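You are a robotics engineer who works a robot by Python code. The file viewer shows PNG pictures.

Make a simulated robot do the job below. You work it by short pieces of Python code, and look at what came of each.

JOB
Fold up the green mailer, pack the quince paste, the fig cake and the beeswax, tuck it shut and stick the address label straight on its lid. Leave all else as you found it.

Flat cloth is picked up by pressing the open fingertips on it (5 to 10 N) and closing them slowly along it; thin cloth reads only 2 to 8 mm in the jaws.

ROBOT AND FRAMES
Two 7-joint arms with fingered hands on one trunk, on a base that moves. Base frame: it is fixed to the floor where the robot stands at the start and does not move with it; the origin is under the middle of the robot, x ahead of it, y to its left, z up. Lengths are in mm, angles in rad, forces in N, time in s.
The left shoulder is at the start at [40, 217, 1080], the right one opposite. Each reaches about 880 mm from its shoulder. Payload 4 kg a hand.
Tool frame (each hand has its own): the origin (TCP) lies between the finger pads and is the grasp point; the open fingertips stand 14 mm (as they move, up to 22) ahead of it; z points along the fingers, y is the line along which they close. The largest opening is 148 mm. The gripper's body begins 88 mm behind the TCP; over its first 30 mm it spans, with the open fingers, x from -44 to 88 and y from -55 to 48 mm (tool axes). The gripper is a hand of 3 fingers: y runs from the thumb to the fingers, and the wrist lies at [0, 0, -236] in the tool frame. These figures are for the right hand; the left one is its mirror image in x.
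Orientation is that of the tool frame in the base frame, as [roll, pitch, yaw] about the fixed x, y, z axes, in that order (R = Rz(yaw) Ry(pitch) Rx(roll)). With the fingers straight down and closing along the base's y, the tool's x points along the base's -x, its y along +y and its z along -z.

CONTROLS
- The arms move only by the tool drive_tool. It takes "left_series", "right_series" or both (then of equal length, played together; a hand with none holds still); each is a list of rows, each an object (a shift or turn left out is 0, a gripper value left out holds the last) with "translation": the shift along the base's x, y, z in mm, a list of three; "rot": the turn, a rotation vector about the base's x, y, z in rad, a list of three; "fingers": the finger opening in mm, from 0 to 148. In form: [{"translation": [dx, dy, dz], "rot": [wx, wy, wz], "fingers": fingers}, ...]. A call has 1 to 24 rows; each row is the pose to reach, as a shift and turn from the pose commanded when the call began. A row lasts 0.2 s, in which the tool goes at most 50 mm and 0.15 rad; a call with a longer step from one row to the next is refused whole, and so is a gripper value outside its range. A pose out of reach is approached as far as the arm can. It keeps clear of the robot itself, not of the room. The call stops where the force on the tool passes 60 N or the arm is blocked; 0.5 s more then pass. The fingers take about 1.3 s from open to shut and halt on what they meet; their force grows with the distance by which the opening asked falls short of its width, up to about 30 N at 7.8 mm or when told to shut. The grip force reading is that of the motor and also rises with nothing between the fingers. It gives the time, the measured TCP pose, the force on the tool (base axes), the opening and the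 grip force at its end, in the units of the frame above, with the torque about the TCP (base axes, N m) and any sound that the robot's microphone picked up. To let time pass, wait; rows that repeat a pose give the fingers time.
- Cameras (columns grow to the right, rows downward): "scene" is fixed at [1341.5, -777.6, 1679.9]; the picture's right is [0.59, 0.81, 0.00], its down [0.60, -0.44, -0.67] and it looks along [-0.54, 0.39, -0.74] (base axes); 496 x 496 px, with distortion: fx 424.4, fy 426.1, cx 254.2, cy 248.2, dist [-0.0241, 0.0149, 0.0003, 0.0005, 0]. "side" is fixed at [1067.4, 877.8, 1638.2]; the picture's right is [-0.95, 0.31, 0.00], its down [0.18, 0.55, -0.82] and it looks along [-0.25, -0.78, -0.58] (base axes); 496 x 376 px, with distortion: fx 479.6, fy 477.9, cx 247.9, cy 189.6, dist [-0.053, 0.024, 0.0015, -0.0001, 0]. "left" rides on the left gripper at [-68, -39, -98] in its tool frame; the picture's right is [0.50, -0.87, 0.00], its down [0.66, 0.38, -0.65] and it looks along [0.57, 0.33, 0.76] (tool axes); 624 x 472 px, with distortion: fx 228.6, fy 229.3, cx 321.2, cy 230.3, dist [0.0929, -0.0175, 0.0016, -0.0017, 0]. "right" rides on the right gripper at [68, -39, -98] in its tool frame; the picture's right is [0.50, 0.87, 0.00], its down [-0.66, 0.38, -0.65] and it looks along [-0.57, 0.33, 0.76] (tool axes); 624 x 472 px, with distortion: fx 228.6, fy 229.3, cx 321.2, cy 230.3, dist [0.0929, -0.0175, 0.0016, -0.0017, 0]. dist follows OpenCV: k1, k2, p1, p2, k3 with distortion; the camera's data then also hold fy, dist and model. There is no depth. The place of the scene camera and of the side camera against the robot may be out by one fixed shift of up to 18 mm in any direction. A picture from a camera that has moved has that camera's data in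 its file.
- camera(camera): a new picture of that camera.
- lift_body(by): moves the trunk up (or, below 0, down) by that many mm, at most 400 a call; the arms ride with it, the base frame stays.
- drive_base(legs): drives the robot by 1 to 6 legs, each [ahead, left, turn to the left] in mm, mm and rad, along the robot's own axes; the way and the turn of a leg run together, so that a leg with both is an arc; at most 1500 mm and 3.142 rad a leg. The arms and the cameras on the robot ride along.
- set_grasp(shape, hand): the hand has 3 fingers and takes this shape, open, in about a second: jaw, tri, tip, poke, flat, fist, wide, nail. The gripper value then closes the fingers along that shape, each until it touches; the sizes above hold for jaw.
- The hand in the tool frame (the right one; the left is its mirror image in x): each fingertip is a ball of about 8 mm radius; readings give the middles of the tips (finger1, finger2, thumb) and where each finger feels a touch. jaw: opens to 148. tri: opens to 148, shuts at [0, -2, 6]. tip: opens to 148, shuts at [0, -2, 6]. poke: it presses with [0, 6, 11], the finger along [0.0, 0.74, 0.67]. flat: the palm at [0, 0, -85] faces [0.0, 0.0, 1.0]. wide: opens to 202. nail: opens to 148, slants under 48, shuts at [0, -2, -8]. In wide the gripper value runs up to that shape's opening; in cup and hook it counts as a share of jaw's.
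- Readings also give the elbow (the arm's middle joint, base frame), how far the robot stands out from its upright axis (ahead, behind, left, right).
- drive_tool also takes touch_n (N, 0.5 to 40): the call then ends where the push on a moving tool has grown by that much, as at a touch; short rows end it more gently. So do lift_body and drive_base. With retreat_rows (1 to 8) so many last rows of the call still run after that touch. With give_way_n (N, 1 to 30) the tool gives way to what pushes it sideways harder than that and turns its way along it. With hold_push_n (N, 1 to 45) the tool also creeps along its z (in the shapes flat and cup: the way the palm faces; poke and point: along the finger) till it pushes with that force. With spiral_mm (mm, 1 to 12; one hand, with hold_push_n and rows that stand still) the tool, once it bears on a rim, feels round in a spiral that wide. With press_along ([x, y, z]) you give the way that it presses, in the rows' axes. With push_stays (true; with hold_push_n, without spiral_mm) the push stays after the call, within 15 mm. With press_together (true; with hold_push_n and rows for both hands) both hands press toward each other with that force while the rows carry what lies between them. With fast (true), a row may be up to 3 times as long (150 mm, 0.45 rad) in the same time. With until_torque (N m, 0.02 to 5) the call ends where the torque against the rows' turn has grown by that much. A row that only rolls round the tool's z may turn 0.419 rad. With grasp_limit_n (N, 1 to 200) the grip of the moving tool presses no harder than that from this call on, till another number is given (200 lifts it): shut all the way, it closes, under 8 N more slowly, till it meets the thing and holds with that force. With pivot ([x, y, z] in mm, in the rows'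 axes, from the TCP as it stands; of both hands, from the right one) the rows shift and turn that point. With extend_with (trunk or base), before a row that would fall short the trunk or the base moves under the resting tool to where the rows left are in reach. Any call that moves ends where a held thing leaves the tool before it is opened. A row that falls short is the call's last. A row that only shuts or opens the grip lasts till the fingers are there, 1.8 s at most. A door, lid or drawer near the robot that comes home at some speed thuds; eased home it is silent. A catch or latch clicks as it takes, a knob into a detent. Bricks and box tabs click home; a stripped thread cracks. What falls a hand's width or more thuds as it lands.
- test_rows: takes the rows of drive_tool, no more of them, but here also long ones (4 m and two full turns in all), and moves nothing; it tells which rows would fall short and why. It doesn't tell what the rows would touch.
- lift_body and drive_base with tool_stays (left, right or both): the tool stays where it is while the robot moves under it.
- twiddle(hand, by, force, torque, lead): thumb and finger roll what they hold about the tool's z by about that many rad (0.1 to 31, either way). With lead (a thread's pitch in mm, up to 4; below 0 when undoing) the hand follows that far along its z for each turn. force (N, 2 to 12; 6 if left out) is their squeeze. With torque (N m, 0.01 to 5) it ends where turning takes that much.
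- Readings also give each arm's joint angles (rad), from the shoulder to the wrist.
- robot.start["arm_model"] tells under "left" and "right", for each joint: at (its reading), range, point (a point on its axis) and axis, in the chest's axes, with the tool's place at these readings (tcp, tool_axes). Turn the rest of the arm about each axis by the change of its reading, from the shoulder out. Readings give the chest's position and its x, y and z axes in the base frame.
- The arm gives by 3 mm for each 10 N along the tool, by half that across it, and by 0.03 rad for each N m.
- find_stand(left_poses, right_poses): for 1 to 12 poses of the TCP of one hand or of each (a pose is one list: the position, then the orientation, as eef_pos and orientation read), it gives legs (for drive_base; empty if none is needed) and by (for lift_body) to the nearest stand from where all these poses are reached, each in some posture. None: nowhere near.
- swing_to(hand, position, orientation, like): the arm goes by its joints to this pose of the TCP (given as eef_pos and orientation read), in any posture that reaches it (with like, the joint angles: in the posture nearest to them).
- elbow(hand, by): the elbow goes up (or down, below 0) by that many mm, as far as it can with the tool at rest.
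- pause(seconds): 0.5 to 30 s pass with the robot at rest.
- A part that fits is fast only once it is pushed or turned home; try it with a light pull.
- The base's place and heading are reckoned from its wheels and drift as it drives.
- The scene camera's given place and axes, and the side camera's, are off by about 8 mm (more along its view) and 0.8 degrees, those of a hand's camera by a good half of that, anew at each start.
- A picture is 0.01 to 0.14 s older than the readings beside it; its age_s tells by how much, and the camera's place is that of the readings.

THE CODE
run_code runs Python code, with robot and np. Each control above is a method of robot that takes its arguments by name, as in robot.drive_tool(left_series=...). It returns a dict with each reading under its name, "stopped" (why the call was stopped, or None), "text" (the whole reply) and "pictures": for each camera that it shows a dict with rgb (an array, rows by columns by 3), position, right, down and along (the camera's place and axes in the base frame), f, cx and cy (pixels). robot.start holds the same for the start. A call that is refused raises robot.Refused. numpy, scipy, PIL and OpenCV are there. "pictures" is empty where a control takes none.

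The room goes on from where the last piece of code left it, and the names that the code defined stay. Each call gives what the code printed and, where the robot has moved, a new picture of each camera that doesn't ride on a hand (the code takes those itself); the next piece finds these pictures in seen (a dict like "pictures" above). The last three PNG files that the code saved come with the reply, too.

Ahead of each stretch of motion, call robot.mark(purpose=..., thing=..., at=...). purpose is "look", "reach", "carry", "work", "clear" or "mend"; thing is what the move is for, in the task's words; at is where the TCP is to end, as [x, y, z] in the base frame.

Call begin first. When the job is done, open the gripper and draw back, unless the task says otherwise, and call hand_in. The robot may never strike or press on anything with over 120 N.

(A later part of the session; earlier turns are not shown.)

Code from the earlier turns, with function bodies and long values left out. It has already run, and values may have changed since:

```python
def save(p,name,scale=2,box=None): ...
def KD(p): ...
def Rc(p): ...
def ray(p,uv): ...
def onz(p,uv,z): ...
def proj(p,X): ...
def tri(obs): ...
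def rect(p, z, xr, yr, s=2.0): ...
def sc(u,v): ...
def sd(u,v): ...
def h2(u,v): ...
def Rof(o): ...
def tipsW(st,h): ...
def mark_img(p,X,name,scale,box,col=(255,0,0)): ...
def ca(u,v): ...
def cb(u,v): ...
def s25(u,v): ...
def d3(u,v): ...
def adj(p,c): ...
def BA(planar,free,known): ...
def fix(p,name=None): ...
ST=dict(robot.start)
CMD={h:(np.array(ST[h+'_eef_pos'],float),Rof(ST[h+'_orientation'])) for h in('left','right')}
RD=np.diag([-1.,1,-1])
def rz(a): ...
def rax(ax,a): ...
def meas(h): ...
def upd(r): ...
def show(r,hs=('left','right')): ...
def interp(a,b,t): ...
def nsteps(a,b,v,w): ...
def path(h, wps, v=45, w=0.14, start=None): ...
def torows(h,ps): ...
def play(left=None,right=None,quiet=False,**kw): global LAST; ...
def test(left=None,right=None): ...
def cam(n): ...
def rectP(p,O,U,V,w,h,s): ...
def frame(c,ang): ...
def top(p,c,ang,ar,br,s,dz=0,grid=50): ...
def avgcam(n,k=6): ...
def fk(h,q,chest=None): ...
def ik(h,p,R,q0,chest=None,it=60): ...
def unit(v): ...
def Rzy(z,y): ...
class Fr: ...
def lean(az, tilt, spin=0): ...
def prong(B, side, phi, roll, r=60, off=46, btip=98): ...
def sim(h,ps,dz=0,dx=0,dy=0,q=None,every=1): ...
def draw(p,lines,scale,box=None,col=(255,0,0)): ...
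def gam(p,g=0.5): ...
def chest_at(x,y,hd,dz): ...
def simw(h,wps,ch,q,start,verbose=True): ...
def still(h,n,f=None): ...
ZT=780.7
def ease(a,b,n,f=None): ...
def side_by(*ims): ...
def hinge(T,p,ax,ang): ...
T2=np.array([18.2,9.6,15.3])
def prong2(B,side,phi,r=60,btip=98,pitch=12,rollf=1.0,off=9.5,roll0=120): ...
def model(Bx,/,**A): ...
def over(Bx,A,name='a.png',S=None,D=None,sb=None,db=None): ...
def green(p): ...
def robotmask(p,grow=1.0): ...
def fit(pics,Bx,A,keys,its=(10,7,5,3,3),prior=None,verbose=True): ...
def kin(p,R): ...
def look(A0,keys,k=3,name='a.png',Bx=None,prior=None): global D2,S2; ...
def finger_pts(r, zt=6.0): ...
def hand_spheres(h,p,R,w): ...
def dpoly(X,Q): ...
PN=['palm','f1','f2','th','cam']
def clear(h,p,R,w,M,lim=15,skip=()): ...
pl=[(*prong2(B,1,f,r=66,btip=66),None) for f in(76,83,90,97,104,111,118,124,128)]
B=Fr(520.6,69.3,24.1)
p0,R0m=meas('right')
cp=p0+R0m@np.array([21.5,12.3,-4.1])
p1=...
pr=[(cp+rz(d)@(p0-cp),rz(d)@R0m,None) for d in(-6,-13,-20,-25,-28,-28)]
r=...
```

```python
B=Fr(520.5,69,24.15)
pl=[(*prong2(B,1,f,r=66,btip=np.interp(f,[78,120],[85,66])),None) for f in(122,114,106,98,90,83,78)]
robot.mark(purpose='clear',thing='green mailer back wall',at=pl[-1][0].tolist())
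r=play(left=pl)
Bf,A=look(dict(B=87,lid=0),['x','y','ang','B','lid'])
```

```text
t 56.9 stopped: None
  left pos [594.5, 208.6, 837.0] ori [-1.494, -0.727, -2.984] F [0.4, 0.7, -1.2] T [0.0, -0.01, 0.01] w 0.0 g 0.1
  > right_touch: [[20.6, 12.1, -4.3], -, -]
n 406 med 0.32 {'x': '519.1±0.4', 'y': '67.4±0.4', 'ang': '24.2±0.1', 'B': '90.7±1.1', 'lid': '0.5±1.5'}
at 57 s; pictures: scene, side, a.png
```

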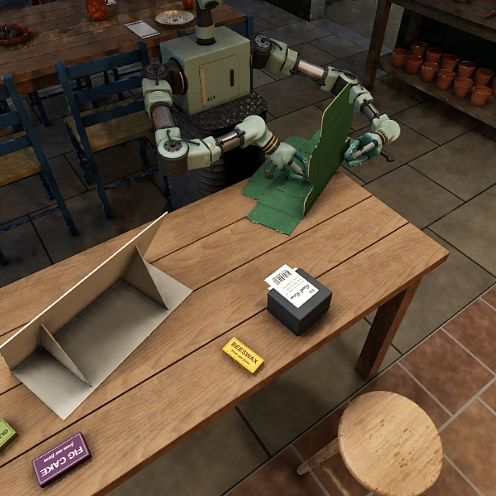

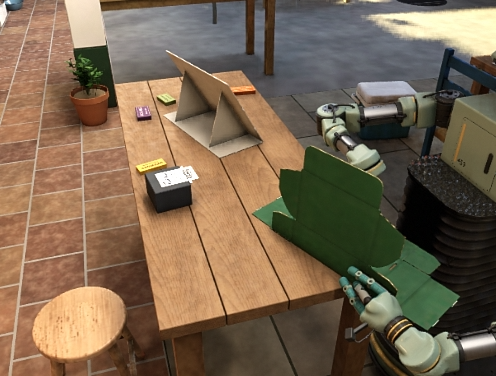

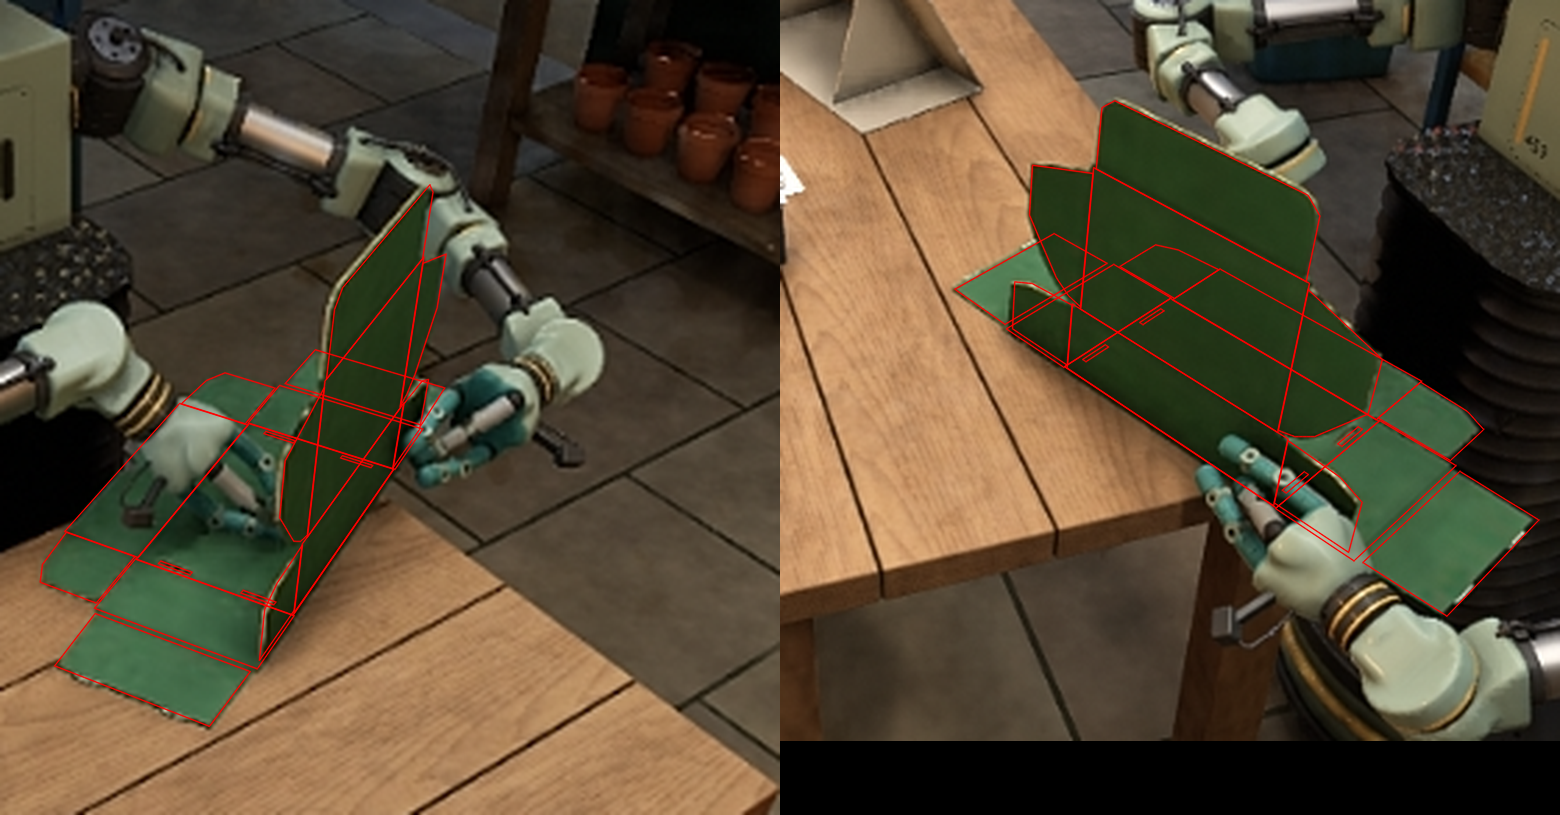

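```python
B=Fr(520.0,68.3,24.2); ANG=dict(B=90.7)
def flat_spheres(h,p,R):
    sx=1 if h=='left' else -1; S=[]
    for i,F in enumerate([[(-33,19,-88),(-26,17,-35),(-20,15,-6),(-15.3,14.4,15.3)],[(33,19,-88),(28,16,-35),(22,12,-6),(18.2,9.6,15.3)],[(0,-38,-88),(0,-10,-42),(0,12,-21),(.4,29,-6.7)]]):
        F=np.array(F,float)*[sx,1,1]
        for j,(n,rad) in enumerate(((5,10),(3,9),(3,8))):
            for t in np.linspace(0,1,n+1)[1:]: S.append((*(F[j]*(1-t)+F[j+1]*t),rad,i+1))
        S.append((*(F[0][:2]*26/38),-108,25,0))
    S+=[(0,0,-135,36,0),(0,0,-170,36,0),(0,0,-205,42,0),(0,0,-236,52,0),(-sx*72,-41,-104,16,4)]
    S=np.array(S,float); return p+S[:,:3]@R.T,S[:,3],S[:,4].astype(int)
def sph(h,p,R,w): return flat_spheres(h,p,R) if w=='flat' else hand_spheres(h,p,R,w)
ROB=dict(x=-2.9,y=1.4,hd=0,top=872)
def envd(X):
    L=(X-[ROB['x'],ROB['y'],0])@rz(ROB['hd'])
    q=np.c_[L[:,0]-(231-40),np.abs(L[:,1])-(145-40)]; dxy=np.linalg.norm(np.maximum(q,0),axis=1)+np.minimum(q.max(1),0)-40
    dz=X[:,2]-ROB['top']; col=np.where(dz>0,np.hypot(np.maximum(dxy,0),dz),dxy)
    L=(X-[422,183,0])@rz(-1.1); q=np.c_[-L[:,0],L[:,1],np.maximum(X[:,2]-ZT,ZT-40-X[:,2])]
    return {'column':col,'table':np.linalg.norm(np.maximum(q,0),axis=1)+np.minimum(q.max(1),0)}
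def clear(h,p,R,w,M,lim=12,skip=()):
    X,rad,idn=sph(h,p,R,w); out={}
    D={n:dpoly(X,Q)-1 for n,Q in M.items() if not n.startswith('slot')}; D.update(envd(X))
    for n,d in D.items():
        if n in skip: continue
        d=d-rad
        for k in range(5):
            v=d[idn==k].min()
            if v<lim: out[n+':'+PN[k]]=round(v)
    return out
def earpose(B,sa,e,az,pit,roll,r=58,z=52,off=9.5):
    f=np.radians(e)
    tip=B.p(sa*(79.5-r*np.sin(f)+off*np.cos(f)),122.5+r*np.cos(f)+off*np.sin(f),z)
    R=B.R@rz(az-90)@rax([1,0,0],pit)@rax([0,1,0],roll)@rax([1,0,0],-90)@RD
    return tip-R@T2,R
EP=[(-14,75,5,42),(0,76,12,40),(20,82,20,36),(40,90,26,34),(60,98,30,34),(80,108,32,34),(100,118,32,34),(120,130,32,34),(133,138,32,34)]
for e,az,pit,ro in EP:
    p,R=earpose(B,1,e,az,pit,ro); print(e,B.loc(p).round(),clear('left',p,R,'flat',model(B,**ANG,ebL=max(e,0))))
for f in(0,20,40,60,90,110,129):
    p,R=prong2(B,-1,f,r=64,btip=np.interp(f,[0,90],[80,70]),pitch=12,rollf=0.9); print('F',f,B.loc(p).round(),clear('left',p,R,'flat',model(B,**ANG,ebL=94,F=f),lim=25))
res=[]
for a in(15,22,29):
 for az in(-80,-90,-100):
  for tl in(25,35,45):
    for sp in range(40,200,20):
        R=lean(az+24.2,tl,sp); X,rad,idn=hand_spheres('right',np.zeros(3),R,0); k=np.argmin(X[:,2]-rad)
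        p=B.p(a,-30,1-(X[k,2]-rad[k]))
        c={}
        for F in(110,130):
            for kk,v in clear('right',p,R,0,model(B,**ANG,F=F),lim=40,skip=('base','table','oR','iR')).items(): c[kk]=min(v,c.get(kk,99))
        res.append((min(c.values()),a,az,tl,sp,min(c,key=c.get)))
print(sorted(res,reverse=True)[:12])
```

```text
-14 [126. 186.  48.] {}
0 [112. 191.  51.] {'ebL:f2': 1, 'ebL:th': 10}
20 [ 91. 193.  54.] {'ebL:f2': 1}
40 [ 70. 188.  57.] {'ebL:f2': 1}
60 [ 52. 177.  58.] {'ebL:f2': 1}
80 [ 39. 162.  58.] {'ebL:f2': 1}
100 [ 32. 144.  58.] {'ebL:f2': 0}
120 [ 31. 126.  58.] {'ebL:f2': 0}
133 [ 34. 115.  58.] {'ebL:f2': 0}
F 0 [-144.   91.  -33.] {'F:f2': -1, 'F:th': 13, 'efL:palm': 4, 'efL:f2': -2, 'efL:th': 22}
F 20 [-151.   88.   -9.] {'F:f2': -1, 'F:th': 14, 'efL:palm': 4, 'efL:f2': -2, 'efL:th': 23}
F 40 [-149.   86.   15.] {'F:f2': -1, 'F:th': 14, 'efL:palm': 4, 'efL:f2': -2, 'efL:th': 25, 'column:cam': 21}
F 60 [-139.   84.   38.] {'F:f2': -2, 'F:th': 15, 'efL:palm': 4, 'efL:f2': -2, 'column:cam': 9}
F 90 [-112.   81.   61.] {'F:f2': -2, 'F:th': 16, 'efL:palm': 4, 'efL:f2': -2, 'column:cam': 18}
F 110 [-89.  81.  68.] {'F:f2': -2, 'F:th': 17, 'efL:palm': 4, 'efL:f2': -2}
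F 129 [-67.  81.  67.] {'F:f2': -2, 'F:th': 17, 'efL:palm': 3, 'efL:f2': -2}
[(7, 29, -100, 25, 80, 'F:f1'), (7, 22, -100, 25, 100, 'F:f1'), (6, 15, -90, 45, 100, 'F:palm'), (5, 29, -100, 35, 80, 'F:f1'), (5, 22, -100, 35, 100, 'F:f1'), (5, 15, -90, 35, 100, 'F:f1'), (5, 15, -90, 25, 100, 'F:f1'), (5, 15, -100, 25, 120, 'F:f2'), (4, 29, -100, 45, 80, 'F:palm'), (4, 29, -100, 25, 160, 'F:f2'), (4, 22, -90, 45, 100, 'wR:palm'), (4, 22, -90, 45, 80, 'F:f1')]
at 57 s; pictures: none, as the robot has not moved
```

```python
EPa=np.array(EP,float)
def earpath(B,sa,es,EPa,**kw): return [(*earpose(B,sa,e,*[np.interp(e,EPa[:,0],EPa[:,k]) for k in(1,2,3)],**kw),None) for e in es]
ep=earpath(B,1,np.r_[-12,np.arange(-2,131,11),133],EPa)
pl=path('left',[ep[0][:2]],v=35)+ep[1:]
r=test(left=pl)
if 'would fall short' not in r['text']:
    robot.mark(purpose='work',thing='green mailer back left ear',at=pl[-1][0].tolist())
    r=play(left=pl)
    S2=avgcam('scene',2); D2=avgcam('side',2); over(B,dict(ANG,ebL=133))
    L5=cam('left'); R5=cam('right'); M=list(model(B,**ANG,ebL=133).values())
    side_by(draw(fix(L5),M,1.25),draw(fix(R5),M,1.25)).save('c.png')
```

```text
left hand would fall short: row 16, 17 (row 16: joint 5 at its end (1 is at the shoulder); short by 9.0 mm and 0.105 rad; another posture of the arm reaches the last pose; with extend_with the robot looks for a place from which the rows are in reach)
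left fingertips at the last pose, as now bent (base frame): [[507.0, 188.0, 815.0], [511.0, 166.0, 832.0], [474.0, 176.0, 820.0]]
at 57 s; pictures: scene, side
```

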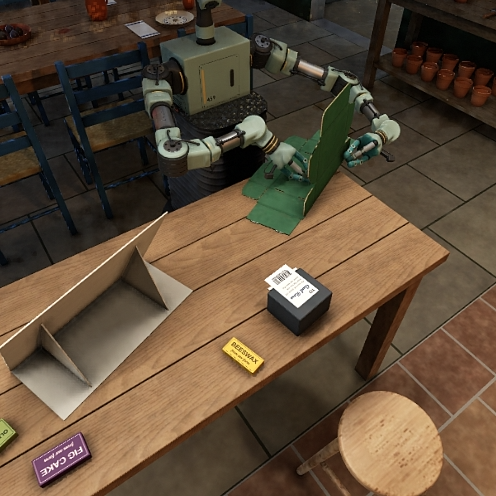

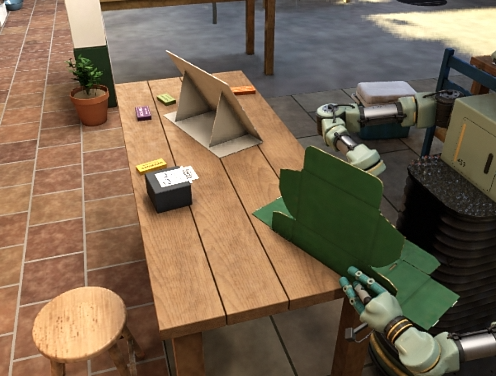

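```python
print(ST['left_joint angles'])
def ear_reached(h,p,R,w,B,key,ANG,lo=0,hi=170):
    X,rad,idn=sph(h,p,R,w)
    for e in np.arange(hi,lo,-1.):
        d=dpoly(X,model(B,**dict(ANG,**{key:e}))[key])-rad-1
        if d.min()<=0: return e,PN[idn[np.argmin(d)]]
    return None
for azE,pitE,roE in[(112,34,60),(105,36,70)]:
    EPa=np.array([(-14,75,5,42),(0,76,12,42),(40,86,26,50),(90,98,pitE,roE),(133,azE,pitE,roE)],float)
    ep=earpath(B,1,np.r_[-12,np.arange(-2,131,11),133],EPa,z=54)
    pl=path('left',[ep[0][:2]],v=35)+ep[1:]
    r=test(left=pl)
    print([ear_reached('left',p,R,'flat',B,'ebL',ANG) for p,R,_ in ep[1::3]],ear_reached('left',*ep[-1][:2],'flat',B,'ebL',ANG))
    print([clear('left',p,R,'flat',model(B,**ANG),skip=('ebL',)) for p,R,_ in ep[::2]])
```

```text
[1.065, 0.855, -1.232, 1.121, -0.504, 1.356, -1.461]
every row is in reach
left fingertips at the last pose, as now bent (base frame): [[507.0, 183.0, 811.0], [511.0, 166.0, 833.0], [475.0, 180.0, 826.0]]
[None, (np.float64(29.0), 'f2'), (np.float64(63.0), 'f2'), (np.float64(96.0), 'f2'), (np.float64(129.0), 'f2')] (np.float64(132.0), 'f2')
[{}, {}, {}, {}, {}, {}, {}, {}]
every row is in reach
left fingertips at the last pose, as now bent (base frame): [[504.0, 181.0, 810.0], [511.0, 165.0, 833.0], [474.0, 180.0, 829.0]]
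[None, (np.float64(29.0), 'f2'), (np.float64(63.0), 'f2'), (np.float64(96.0), 'f2'), (np.float64(129.0), 'f2')] (np.float64(132.0), 'f2')
[{}, {}, {}, {}, {}, {}, {}, {}]
at 57 s; pictures: scene, side
```

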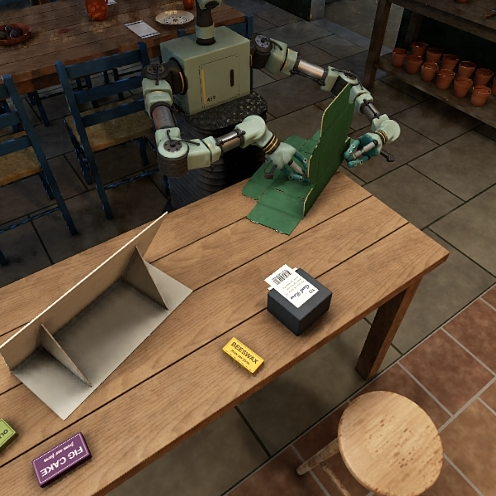

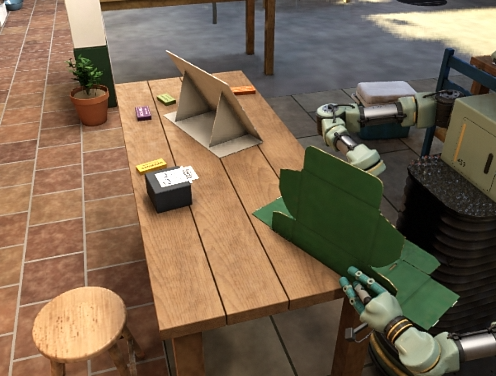

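```python
ep=earpath(B,1,np.r_[-12,np.arange(-2,131,11),135,135],EPa,z=54)
pl=path('left',[ep[0][:2]],v=35)+ep[1:]
robot.mark(purpose='work',thing='green mailer back left ear',at=pl[-1][0].tolist())
r=play(left=pl)
L5=cam('left'); S5=cam('scene'); D5=cam('side'); M=list(model(B,**ANG,ebL=133).values())
pe,Re=pl[-1][:2]
pout=pe+B.R@[-18,62,12]
robot.mark(purpose='clear',thing='green mailer back left ear',at=pout.tolist())
r=play(left=ease(CMD['left'],(pout,Re),4))
L6=cam('left'); R6=cam('right'); M2=list(model(B,**ANG,ebL=95).values())
side_by(draw(fix(L5),M,1.25),draw(fix(L6),M2,1.25)).save('b.png')
draw(fix(R6),M2,2).save('c.png')
S2=avgcam('scene',2); D2=avgcam('side',2); over(B,dict(ANG,ebL=95))
```

```text
t 60.8 stopped: None
  left pos [510.3, 186.3, 832.4] ori [-2.696, -0.877, -1.45] F [-0.6, 1.0, 0.8] T [0.0, 0.02, -0.02] w 0.0 g 0.0
  > left_touch: [-, [22.9, 6.5, 23.8], -]
  > right_touch: [[19.2, 12.0, -5.1], -, -]
t 62.1 stopped: None
  left pos [467.8, 234.9, 842.3] ori [-2.693, -0.878, -1.451] F [-0.2, 0.8, 0.1] T [0.01, 0.0, 0.01] w 0.0 g 0.1
  > right_touch: [[20.1, 12.3, -5.1], -, -]
at 62 s; pictures: scene, side, b.png, c.png, a.png
```

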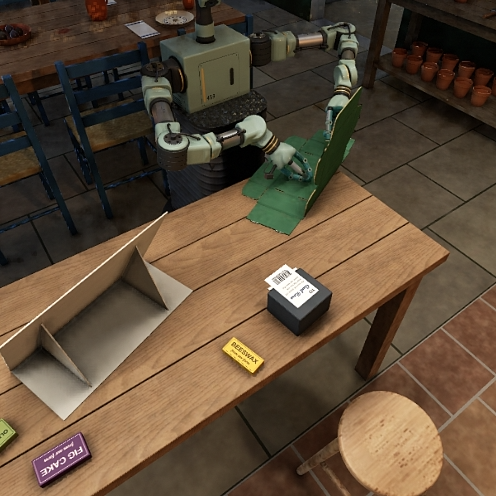

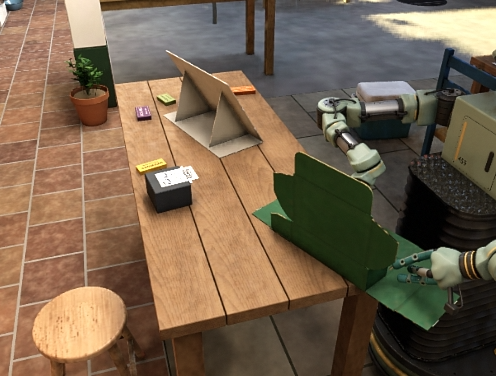

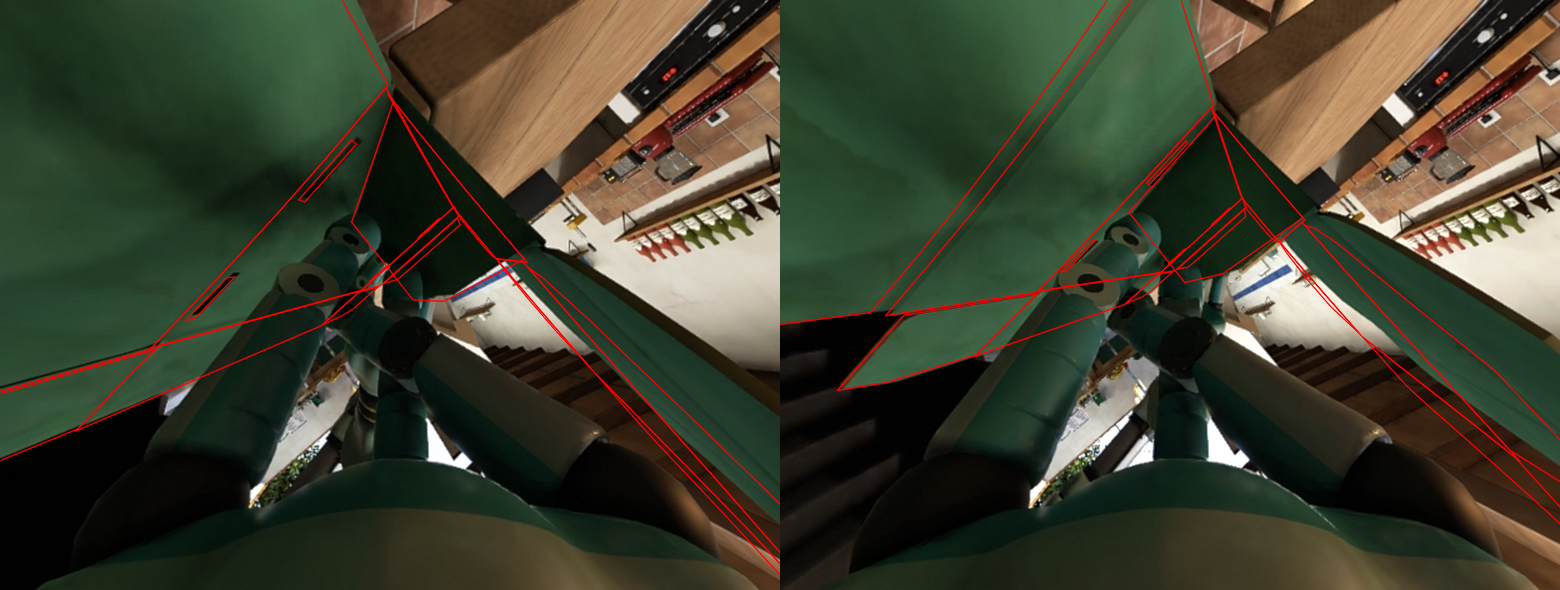

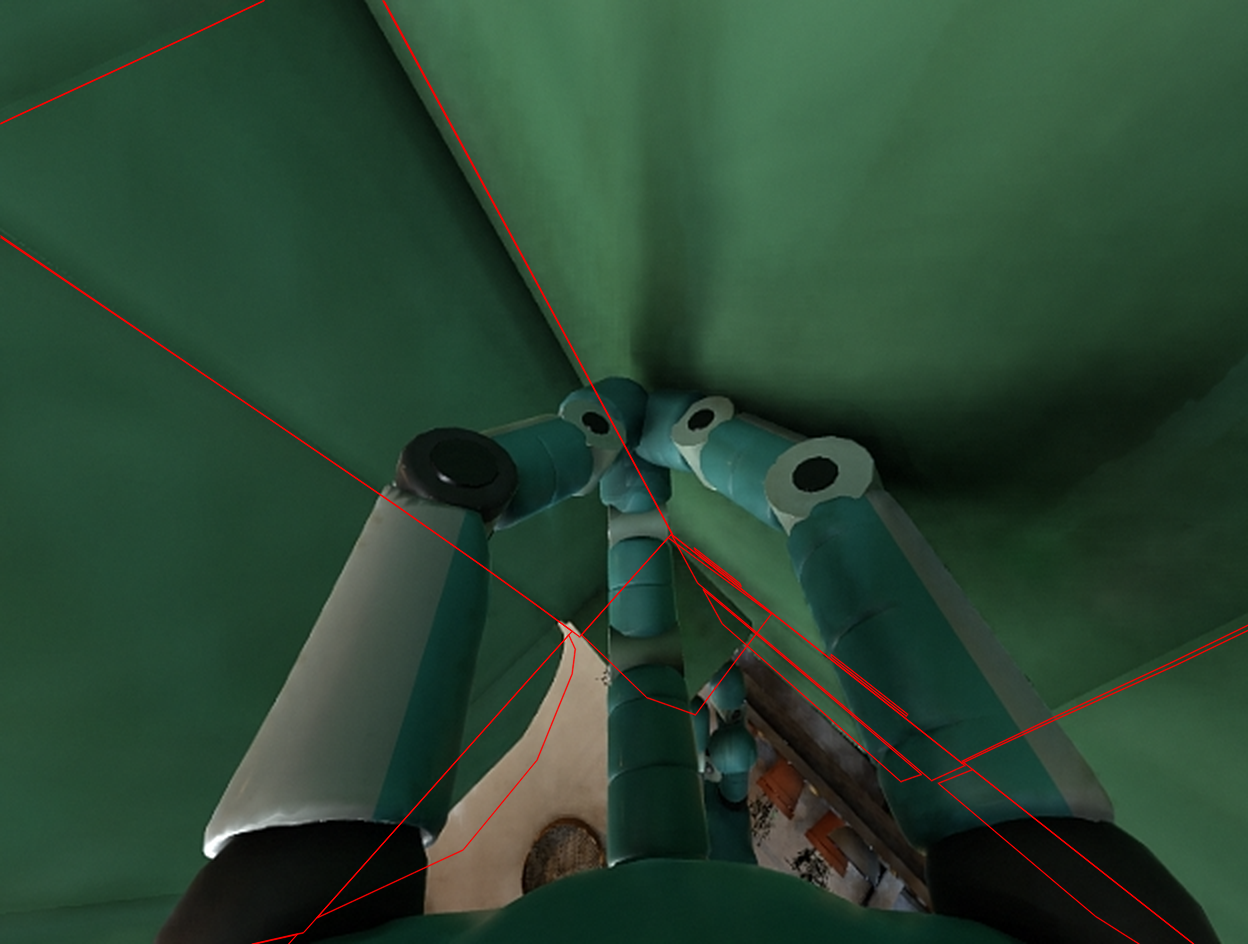

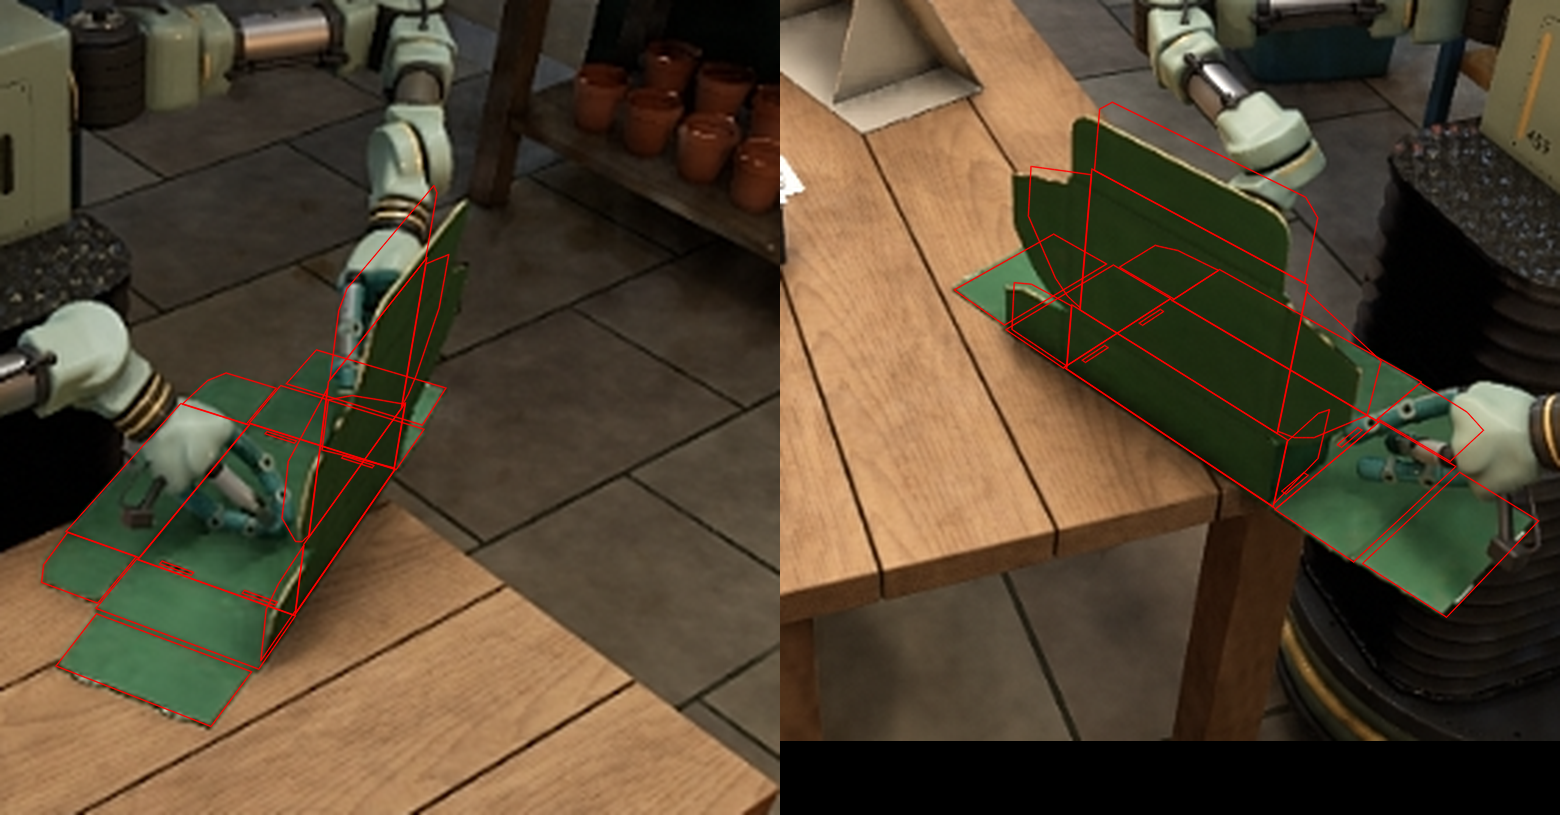

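```python
Bf,A=fit([fix(S2),fix(D2)],B,dict(B=84,ebL=95),['x','y','ang','B','lid'])
over(Bf,A)
A2=dict(B=A['B'],ebL=95)
side_by(draw(gam(fix(L5),.7),list(model(B,B=A['B'],ebL=133).values()),3,(200,30,460,300)),draw(gam(fix(L6),.7),list(model(B,**A2).values()),3,(200,30,460,300))).save('b.png')
side_by(draw(gam(fix(L5),.6),[],3,(200,30,460,300)),draw(gam(fix(L6),.6),[],3,(200,30,460,300))).save('c.png')
```

```text
n 430 med 0.4 {'x': '519.4±0.4', 'y': '67.6±0.6', 'ang': '23.8±0.1', 'B': '85.5±1.2', 'lid': '-2.0±1.6'}
at 62 s; pictures: a.png, b.png, c.png
```

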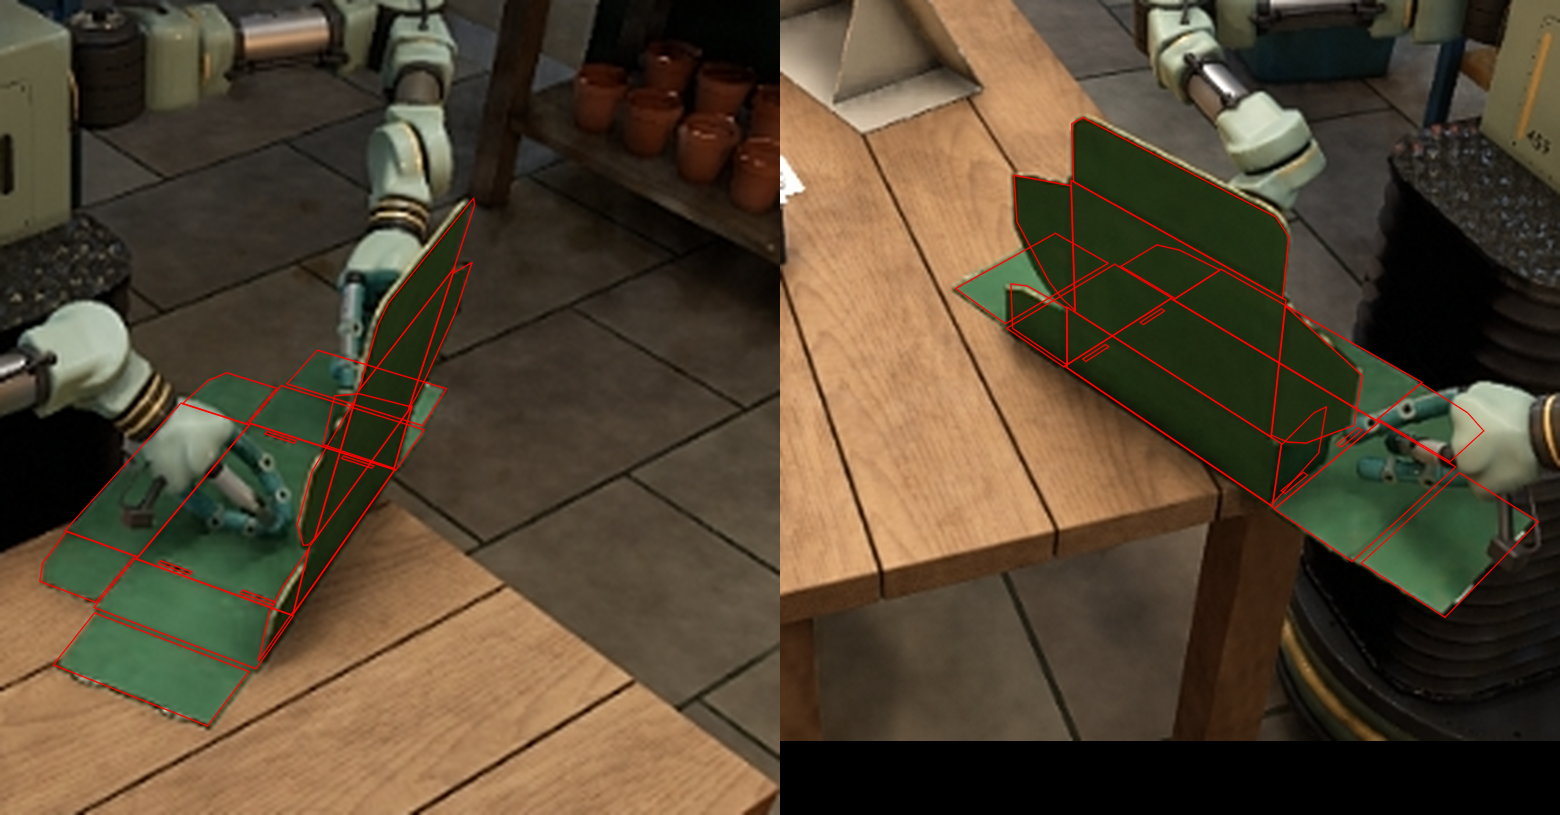

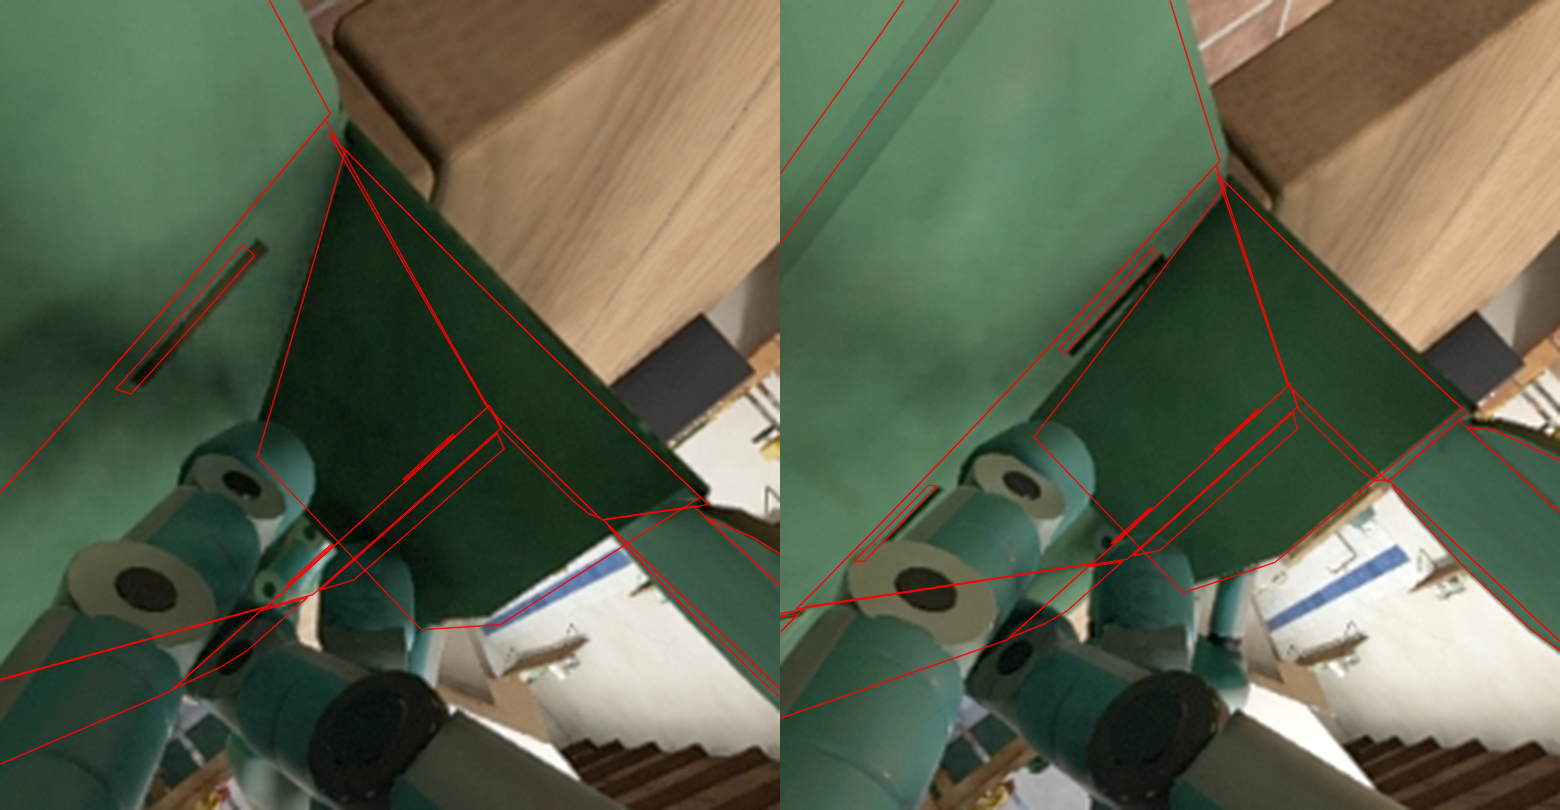

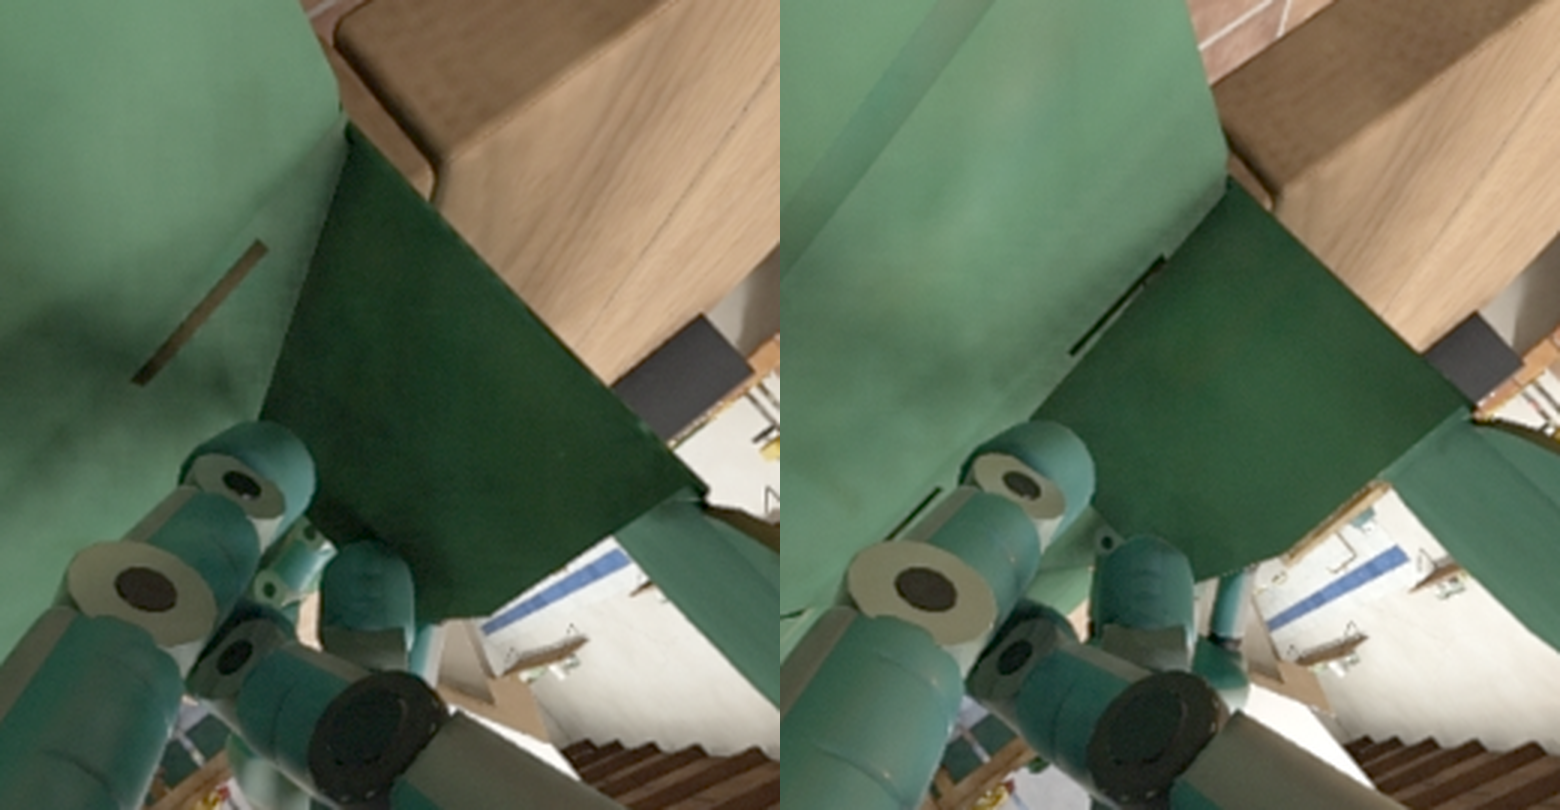

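```python
B=Fr(520.4,68.0,24.1); ANG=dict(B=85.5,lid=-1,ebL=94)
def rest_on(h,B,a,b,R,w=0,gap=0):
    X,rad,idn=sph(h,np.zeros(3),R,w); return B.p(a,b,1+gap-(X[:,2]-rad).min())
RH2=lean(-96+24.1,36,100); ph=rest_on('right',B,24,-32,RH2,gap=7)
print(B.loc(ph),[clear('right',ph-[0,0,8],RH2,0,model(B,**ANG,F=F),skip=('base','table')) for F in(110,131)])
p0,R0m=meas('right'); CMD['right']=(p0,R0m)
pr=path('right',[(p0+[0,0,16],R0m,0),(ph+[0,0,8],RH2,0),(ph,RH2,0)],w=0.10)
FP=lambda f,**k: prong2(B,-1,f,**dict(dict(r=64,btip=np.interp(f,[0,90],[84,76]),pitch=12,rollf=0.85),**k))
pa,Ra=FP(0,btip=215,off=30)
pl=path('left',[(B.p(-70,235,62),interp(CMD['left'],(pa,Ra),.5)[1]),(B.p(-142,232,20),Ra),(pa,Ra),FP(0,off=22)],v=42)
M=model(B,**ANG)
print([c for c in [clear('left',p,R,'flat',M) for p,R,_ in pl] if c]); print([c for c in[clear('right',p,R,0,M,skip=('base','table')) for p,R,_ in pr] if c])
print([clear('left',*FP(f),'flat',model(B,**ANG,F=f),lim=25,skip=('F','efL')) for f in(20,40,60,80,100,130)])
n=max(len(pl),len(pr)); print(len(pl),len(pr))
pl2=pl+[pl[-1]]*(n-len(pl))+[(*FP(f),None) for f in(30,60,90,132)]
r=test(left=pl2,right=pr+[pr[-1]]*(len(pl2)-len(pr)))
```

```text
[ 24.    -32.     23.898] [{'B:th': 10}, {'F:f1': 8, 'B:th': 10}]
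[{'F:f2': 12, 'efL:f2': 10}]
[{'B:th': 11}, {'B:th': 11}]
[{}, {}, {'column:cam': 13}, {'column:cam': 14}, {}, {}]
16 11
every row is in reach
left fingertips at the last pose, as now bent (base frame): [[436.0, 108.0, 860.0], [446.0, 118.0, 835.0], [441.0, 143.0, 865.0]]
right fingertips at the last pose, as now bent (base frame): [[553.0, 50.0, 787.0], [554.0, 58.0, 791.0], [562.0, 53.0, 786.0]]
at 62 s; pictures: scene, side
```

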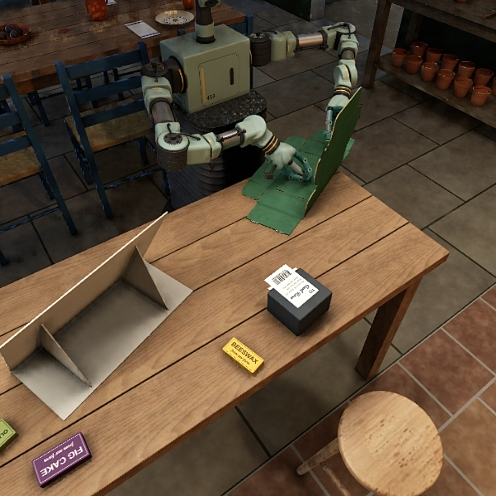

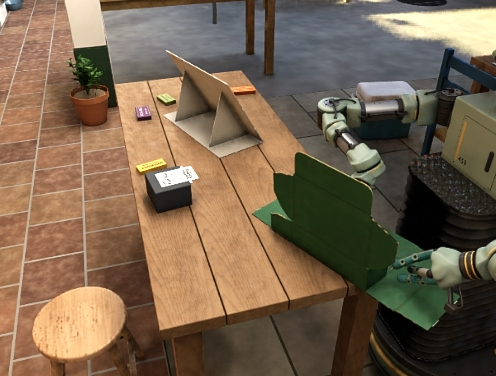

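```python
pr=path('right',[(p0+[0,0,20],R0m,0),(ph+[0,0,10],RH2,0),(ph+[0,0,5],RH2,0)],w=0.08)
robot.mark(purpose='reach',thing='green mailer front wall',at=pl[-1][0].tolist())
r=play(left=pl,right=pr)
print('right offset',meas('right')[0]-CMD['right'][0])
r=play(right=still('right',6),hold_push_n=26,press_along=[0,0,-1],push_stays=True)
print(B.loc(meas('right')[0]))
Bf,A=look(ANG,['x','y','ang','B','lid'])
```

```text
t 65.8 stopped: None
  left pos [348.9, 95.1, 734.5] ori [1.155, -1.001, 0.789] F [-0.2, 0.4, -0.2] T [0.01, -0.02, 0.0] w 0.0 g 0.1
  right pos [553.9, 50.5, 798.1] ori [3.024, 0.612, -1.438] F [0.0, 0.0, 4.2] T [0.04, -0.03, 0.02] w 0.0 g 29.7
right offset [ -1.475   1.911 -12.498]
t 67.1 stopped: None
  right pos [556.1, 50.5, 796.2] ori [3.039, 0.624, -1.433] F [1.7, 1.7, 25.0] T [0.15, -0.15, 0.0] w 0.0 g 30.4
  > right_touch: [-, -, [0.6, -2.8, 9.2]]
[ 25.442 -30.552  14.5  ]
n 431 med 0.33 {'x': '519.2±0.4', 'y': '67.7±0.5', 'ang': '23.9±0.1', 'B': '85.2±1.0', 'lid': '-1.7±1.4'}
at 67 s; pictures: scene, side, a.png
```

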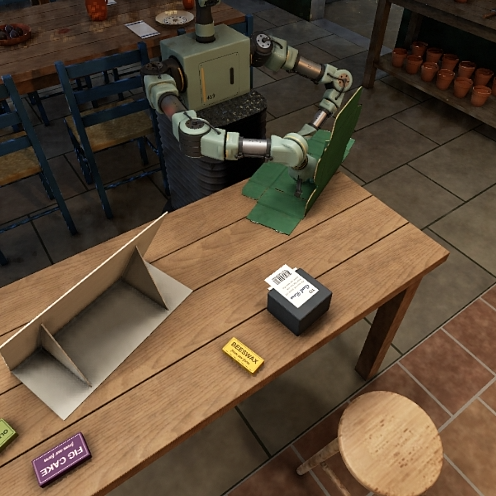

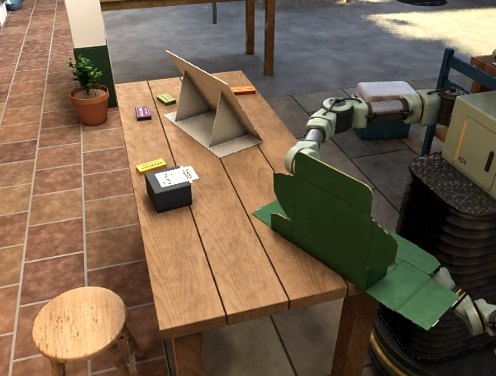

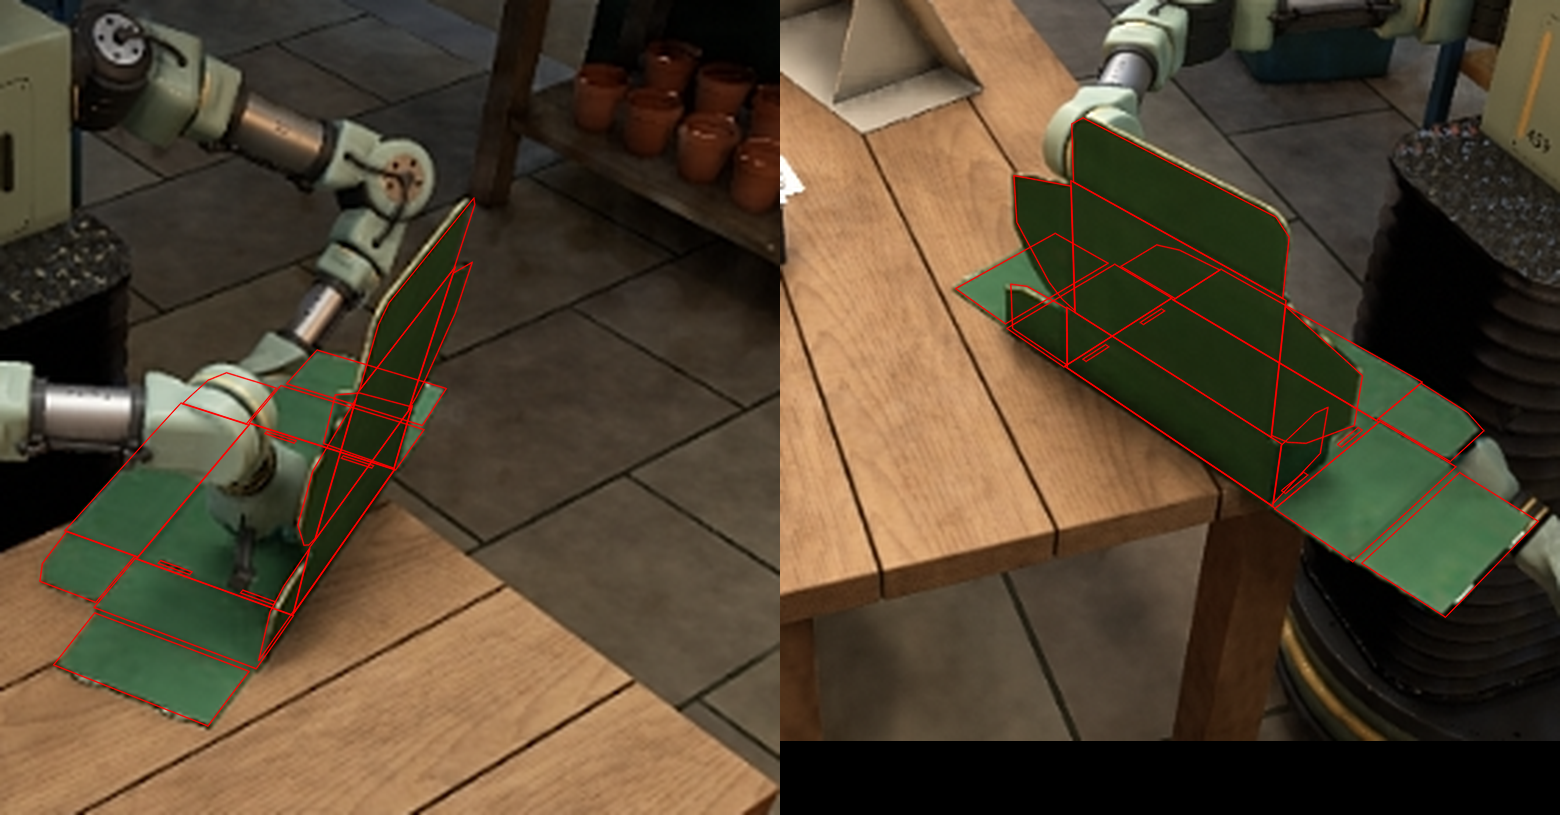

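```python
B=Fr(520.2,68.0,24.0)
pl=[(*FP(f,r=66),None) for f in np.r_[np.arange(-4,127,7.),130]]
robot.mark(purpose='work',thing='green mailer front wall',at=pl[-1][0].tolist())
r=play(left=pl); show(r,('right',))
Bf,A=look(dict(ANG,F=130),['x','y','ang','B','F'])
L5=cam('left'); R5=cam('right'); M=list(model(Bf,**A).values())
side_by(draw(gam(fix(L5),.7),M,1.25),draw(gam(fix(R5),.7),M,1.25)).save('c.png')
```

```text
t 71.7 stopped: None
  left pos [419.6, 121.4, 847.4] ori [1.707, 0.874, 0.73] F [-3.0, -3.4, 3.3] T [0.1, 0.03, 0.09] w 0.0 g 0.0
  > left_touch: [-, [35.7, 15.8, -37.5], -]
  > right_touch: [-, -, [0.5, -2.7, 9.0]]
t 71.7 stopped: None
  right pos [556.3, 50.6, 796.1] ori [3.042, 0.627, -1.43] F [3.1, 1.9, 25.3] T [0.17, -0.14, 0.01] w 0.0 g 30.0
  > left_touch: [-, [35.7, 15.8, -37.5], -]
  > right_touch: [-, -, [0.5, -2.7, 9.0]]
n 476 med 0.41 {'x': '519.8±0.4', 'y': '67.9±0.5', 'ang': '23.9±0.1', 'B': '84.6±0.1', 'F': '137.2±1.2'}
at 72 s; pictures: scene, side, a.png, c.png
```

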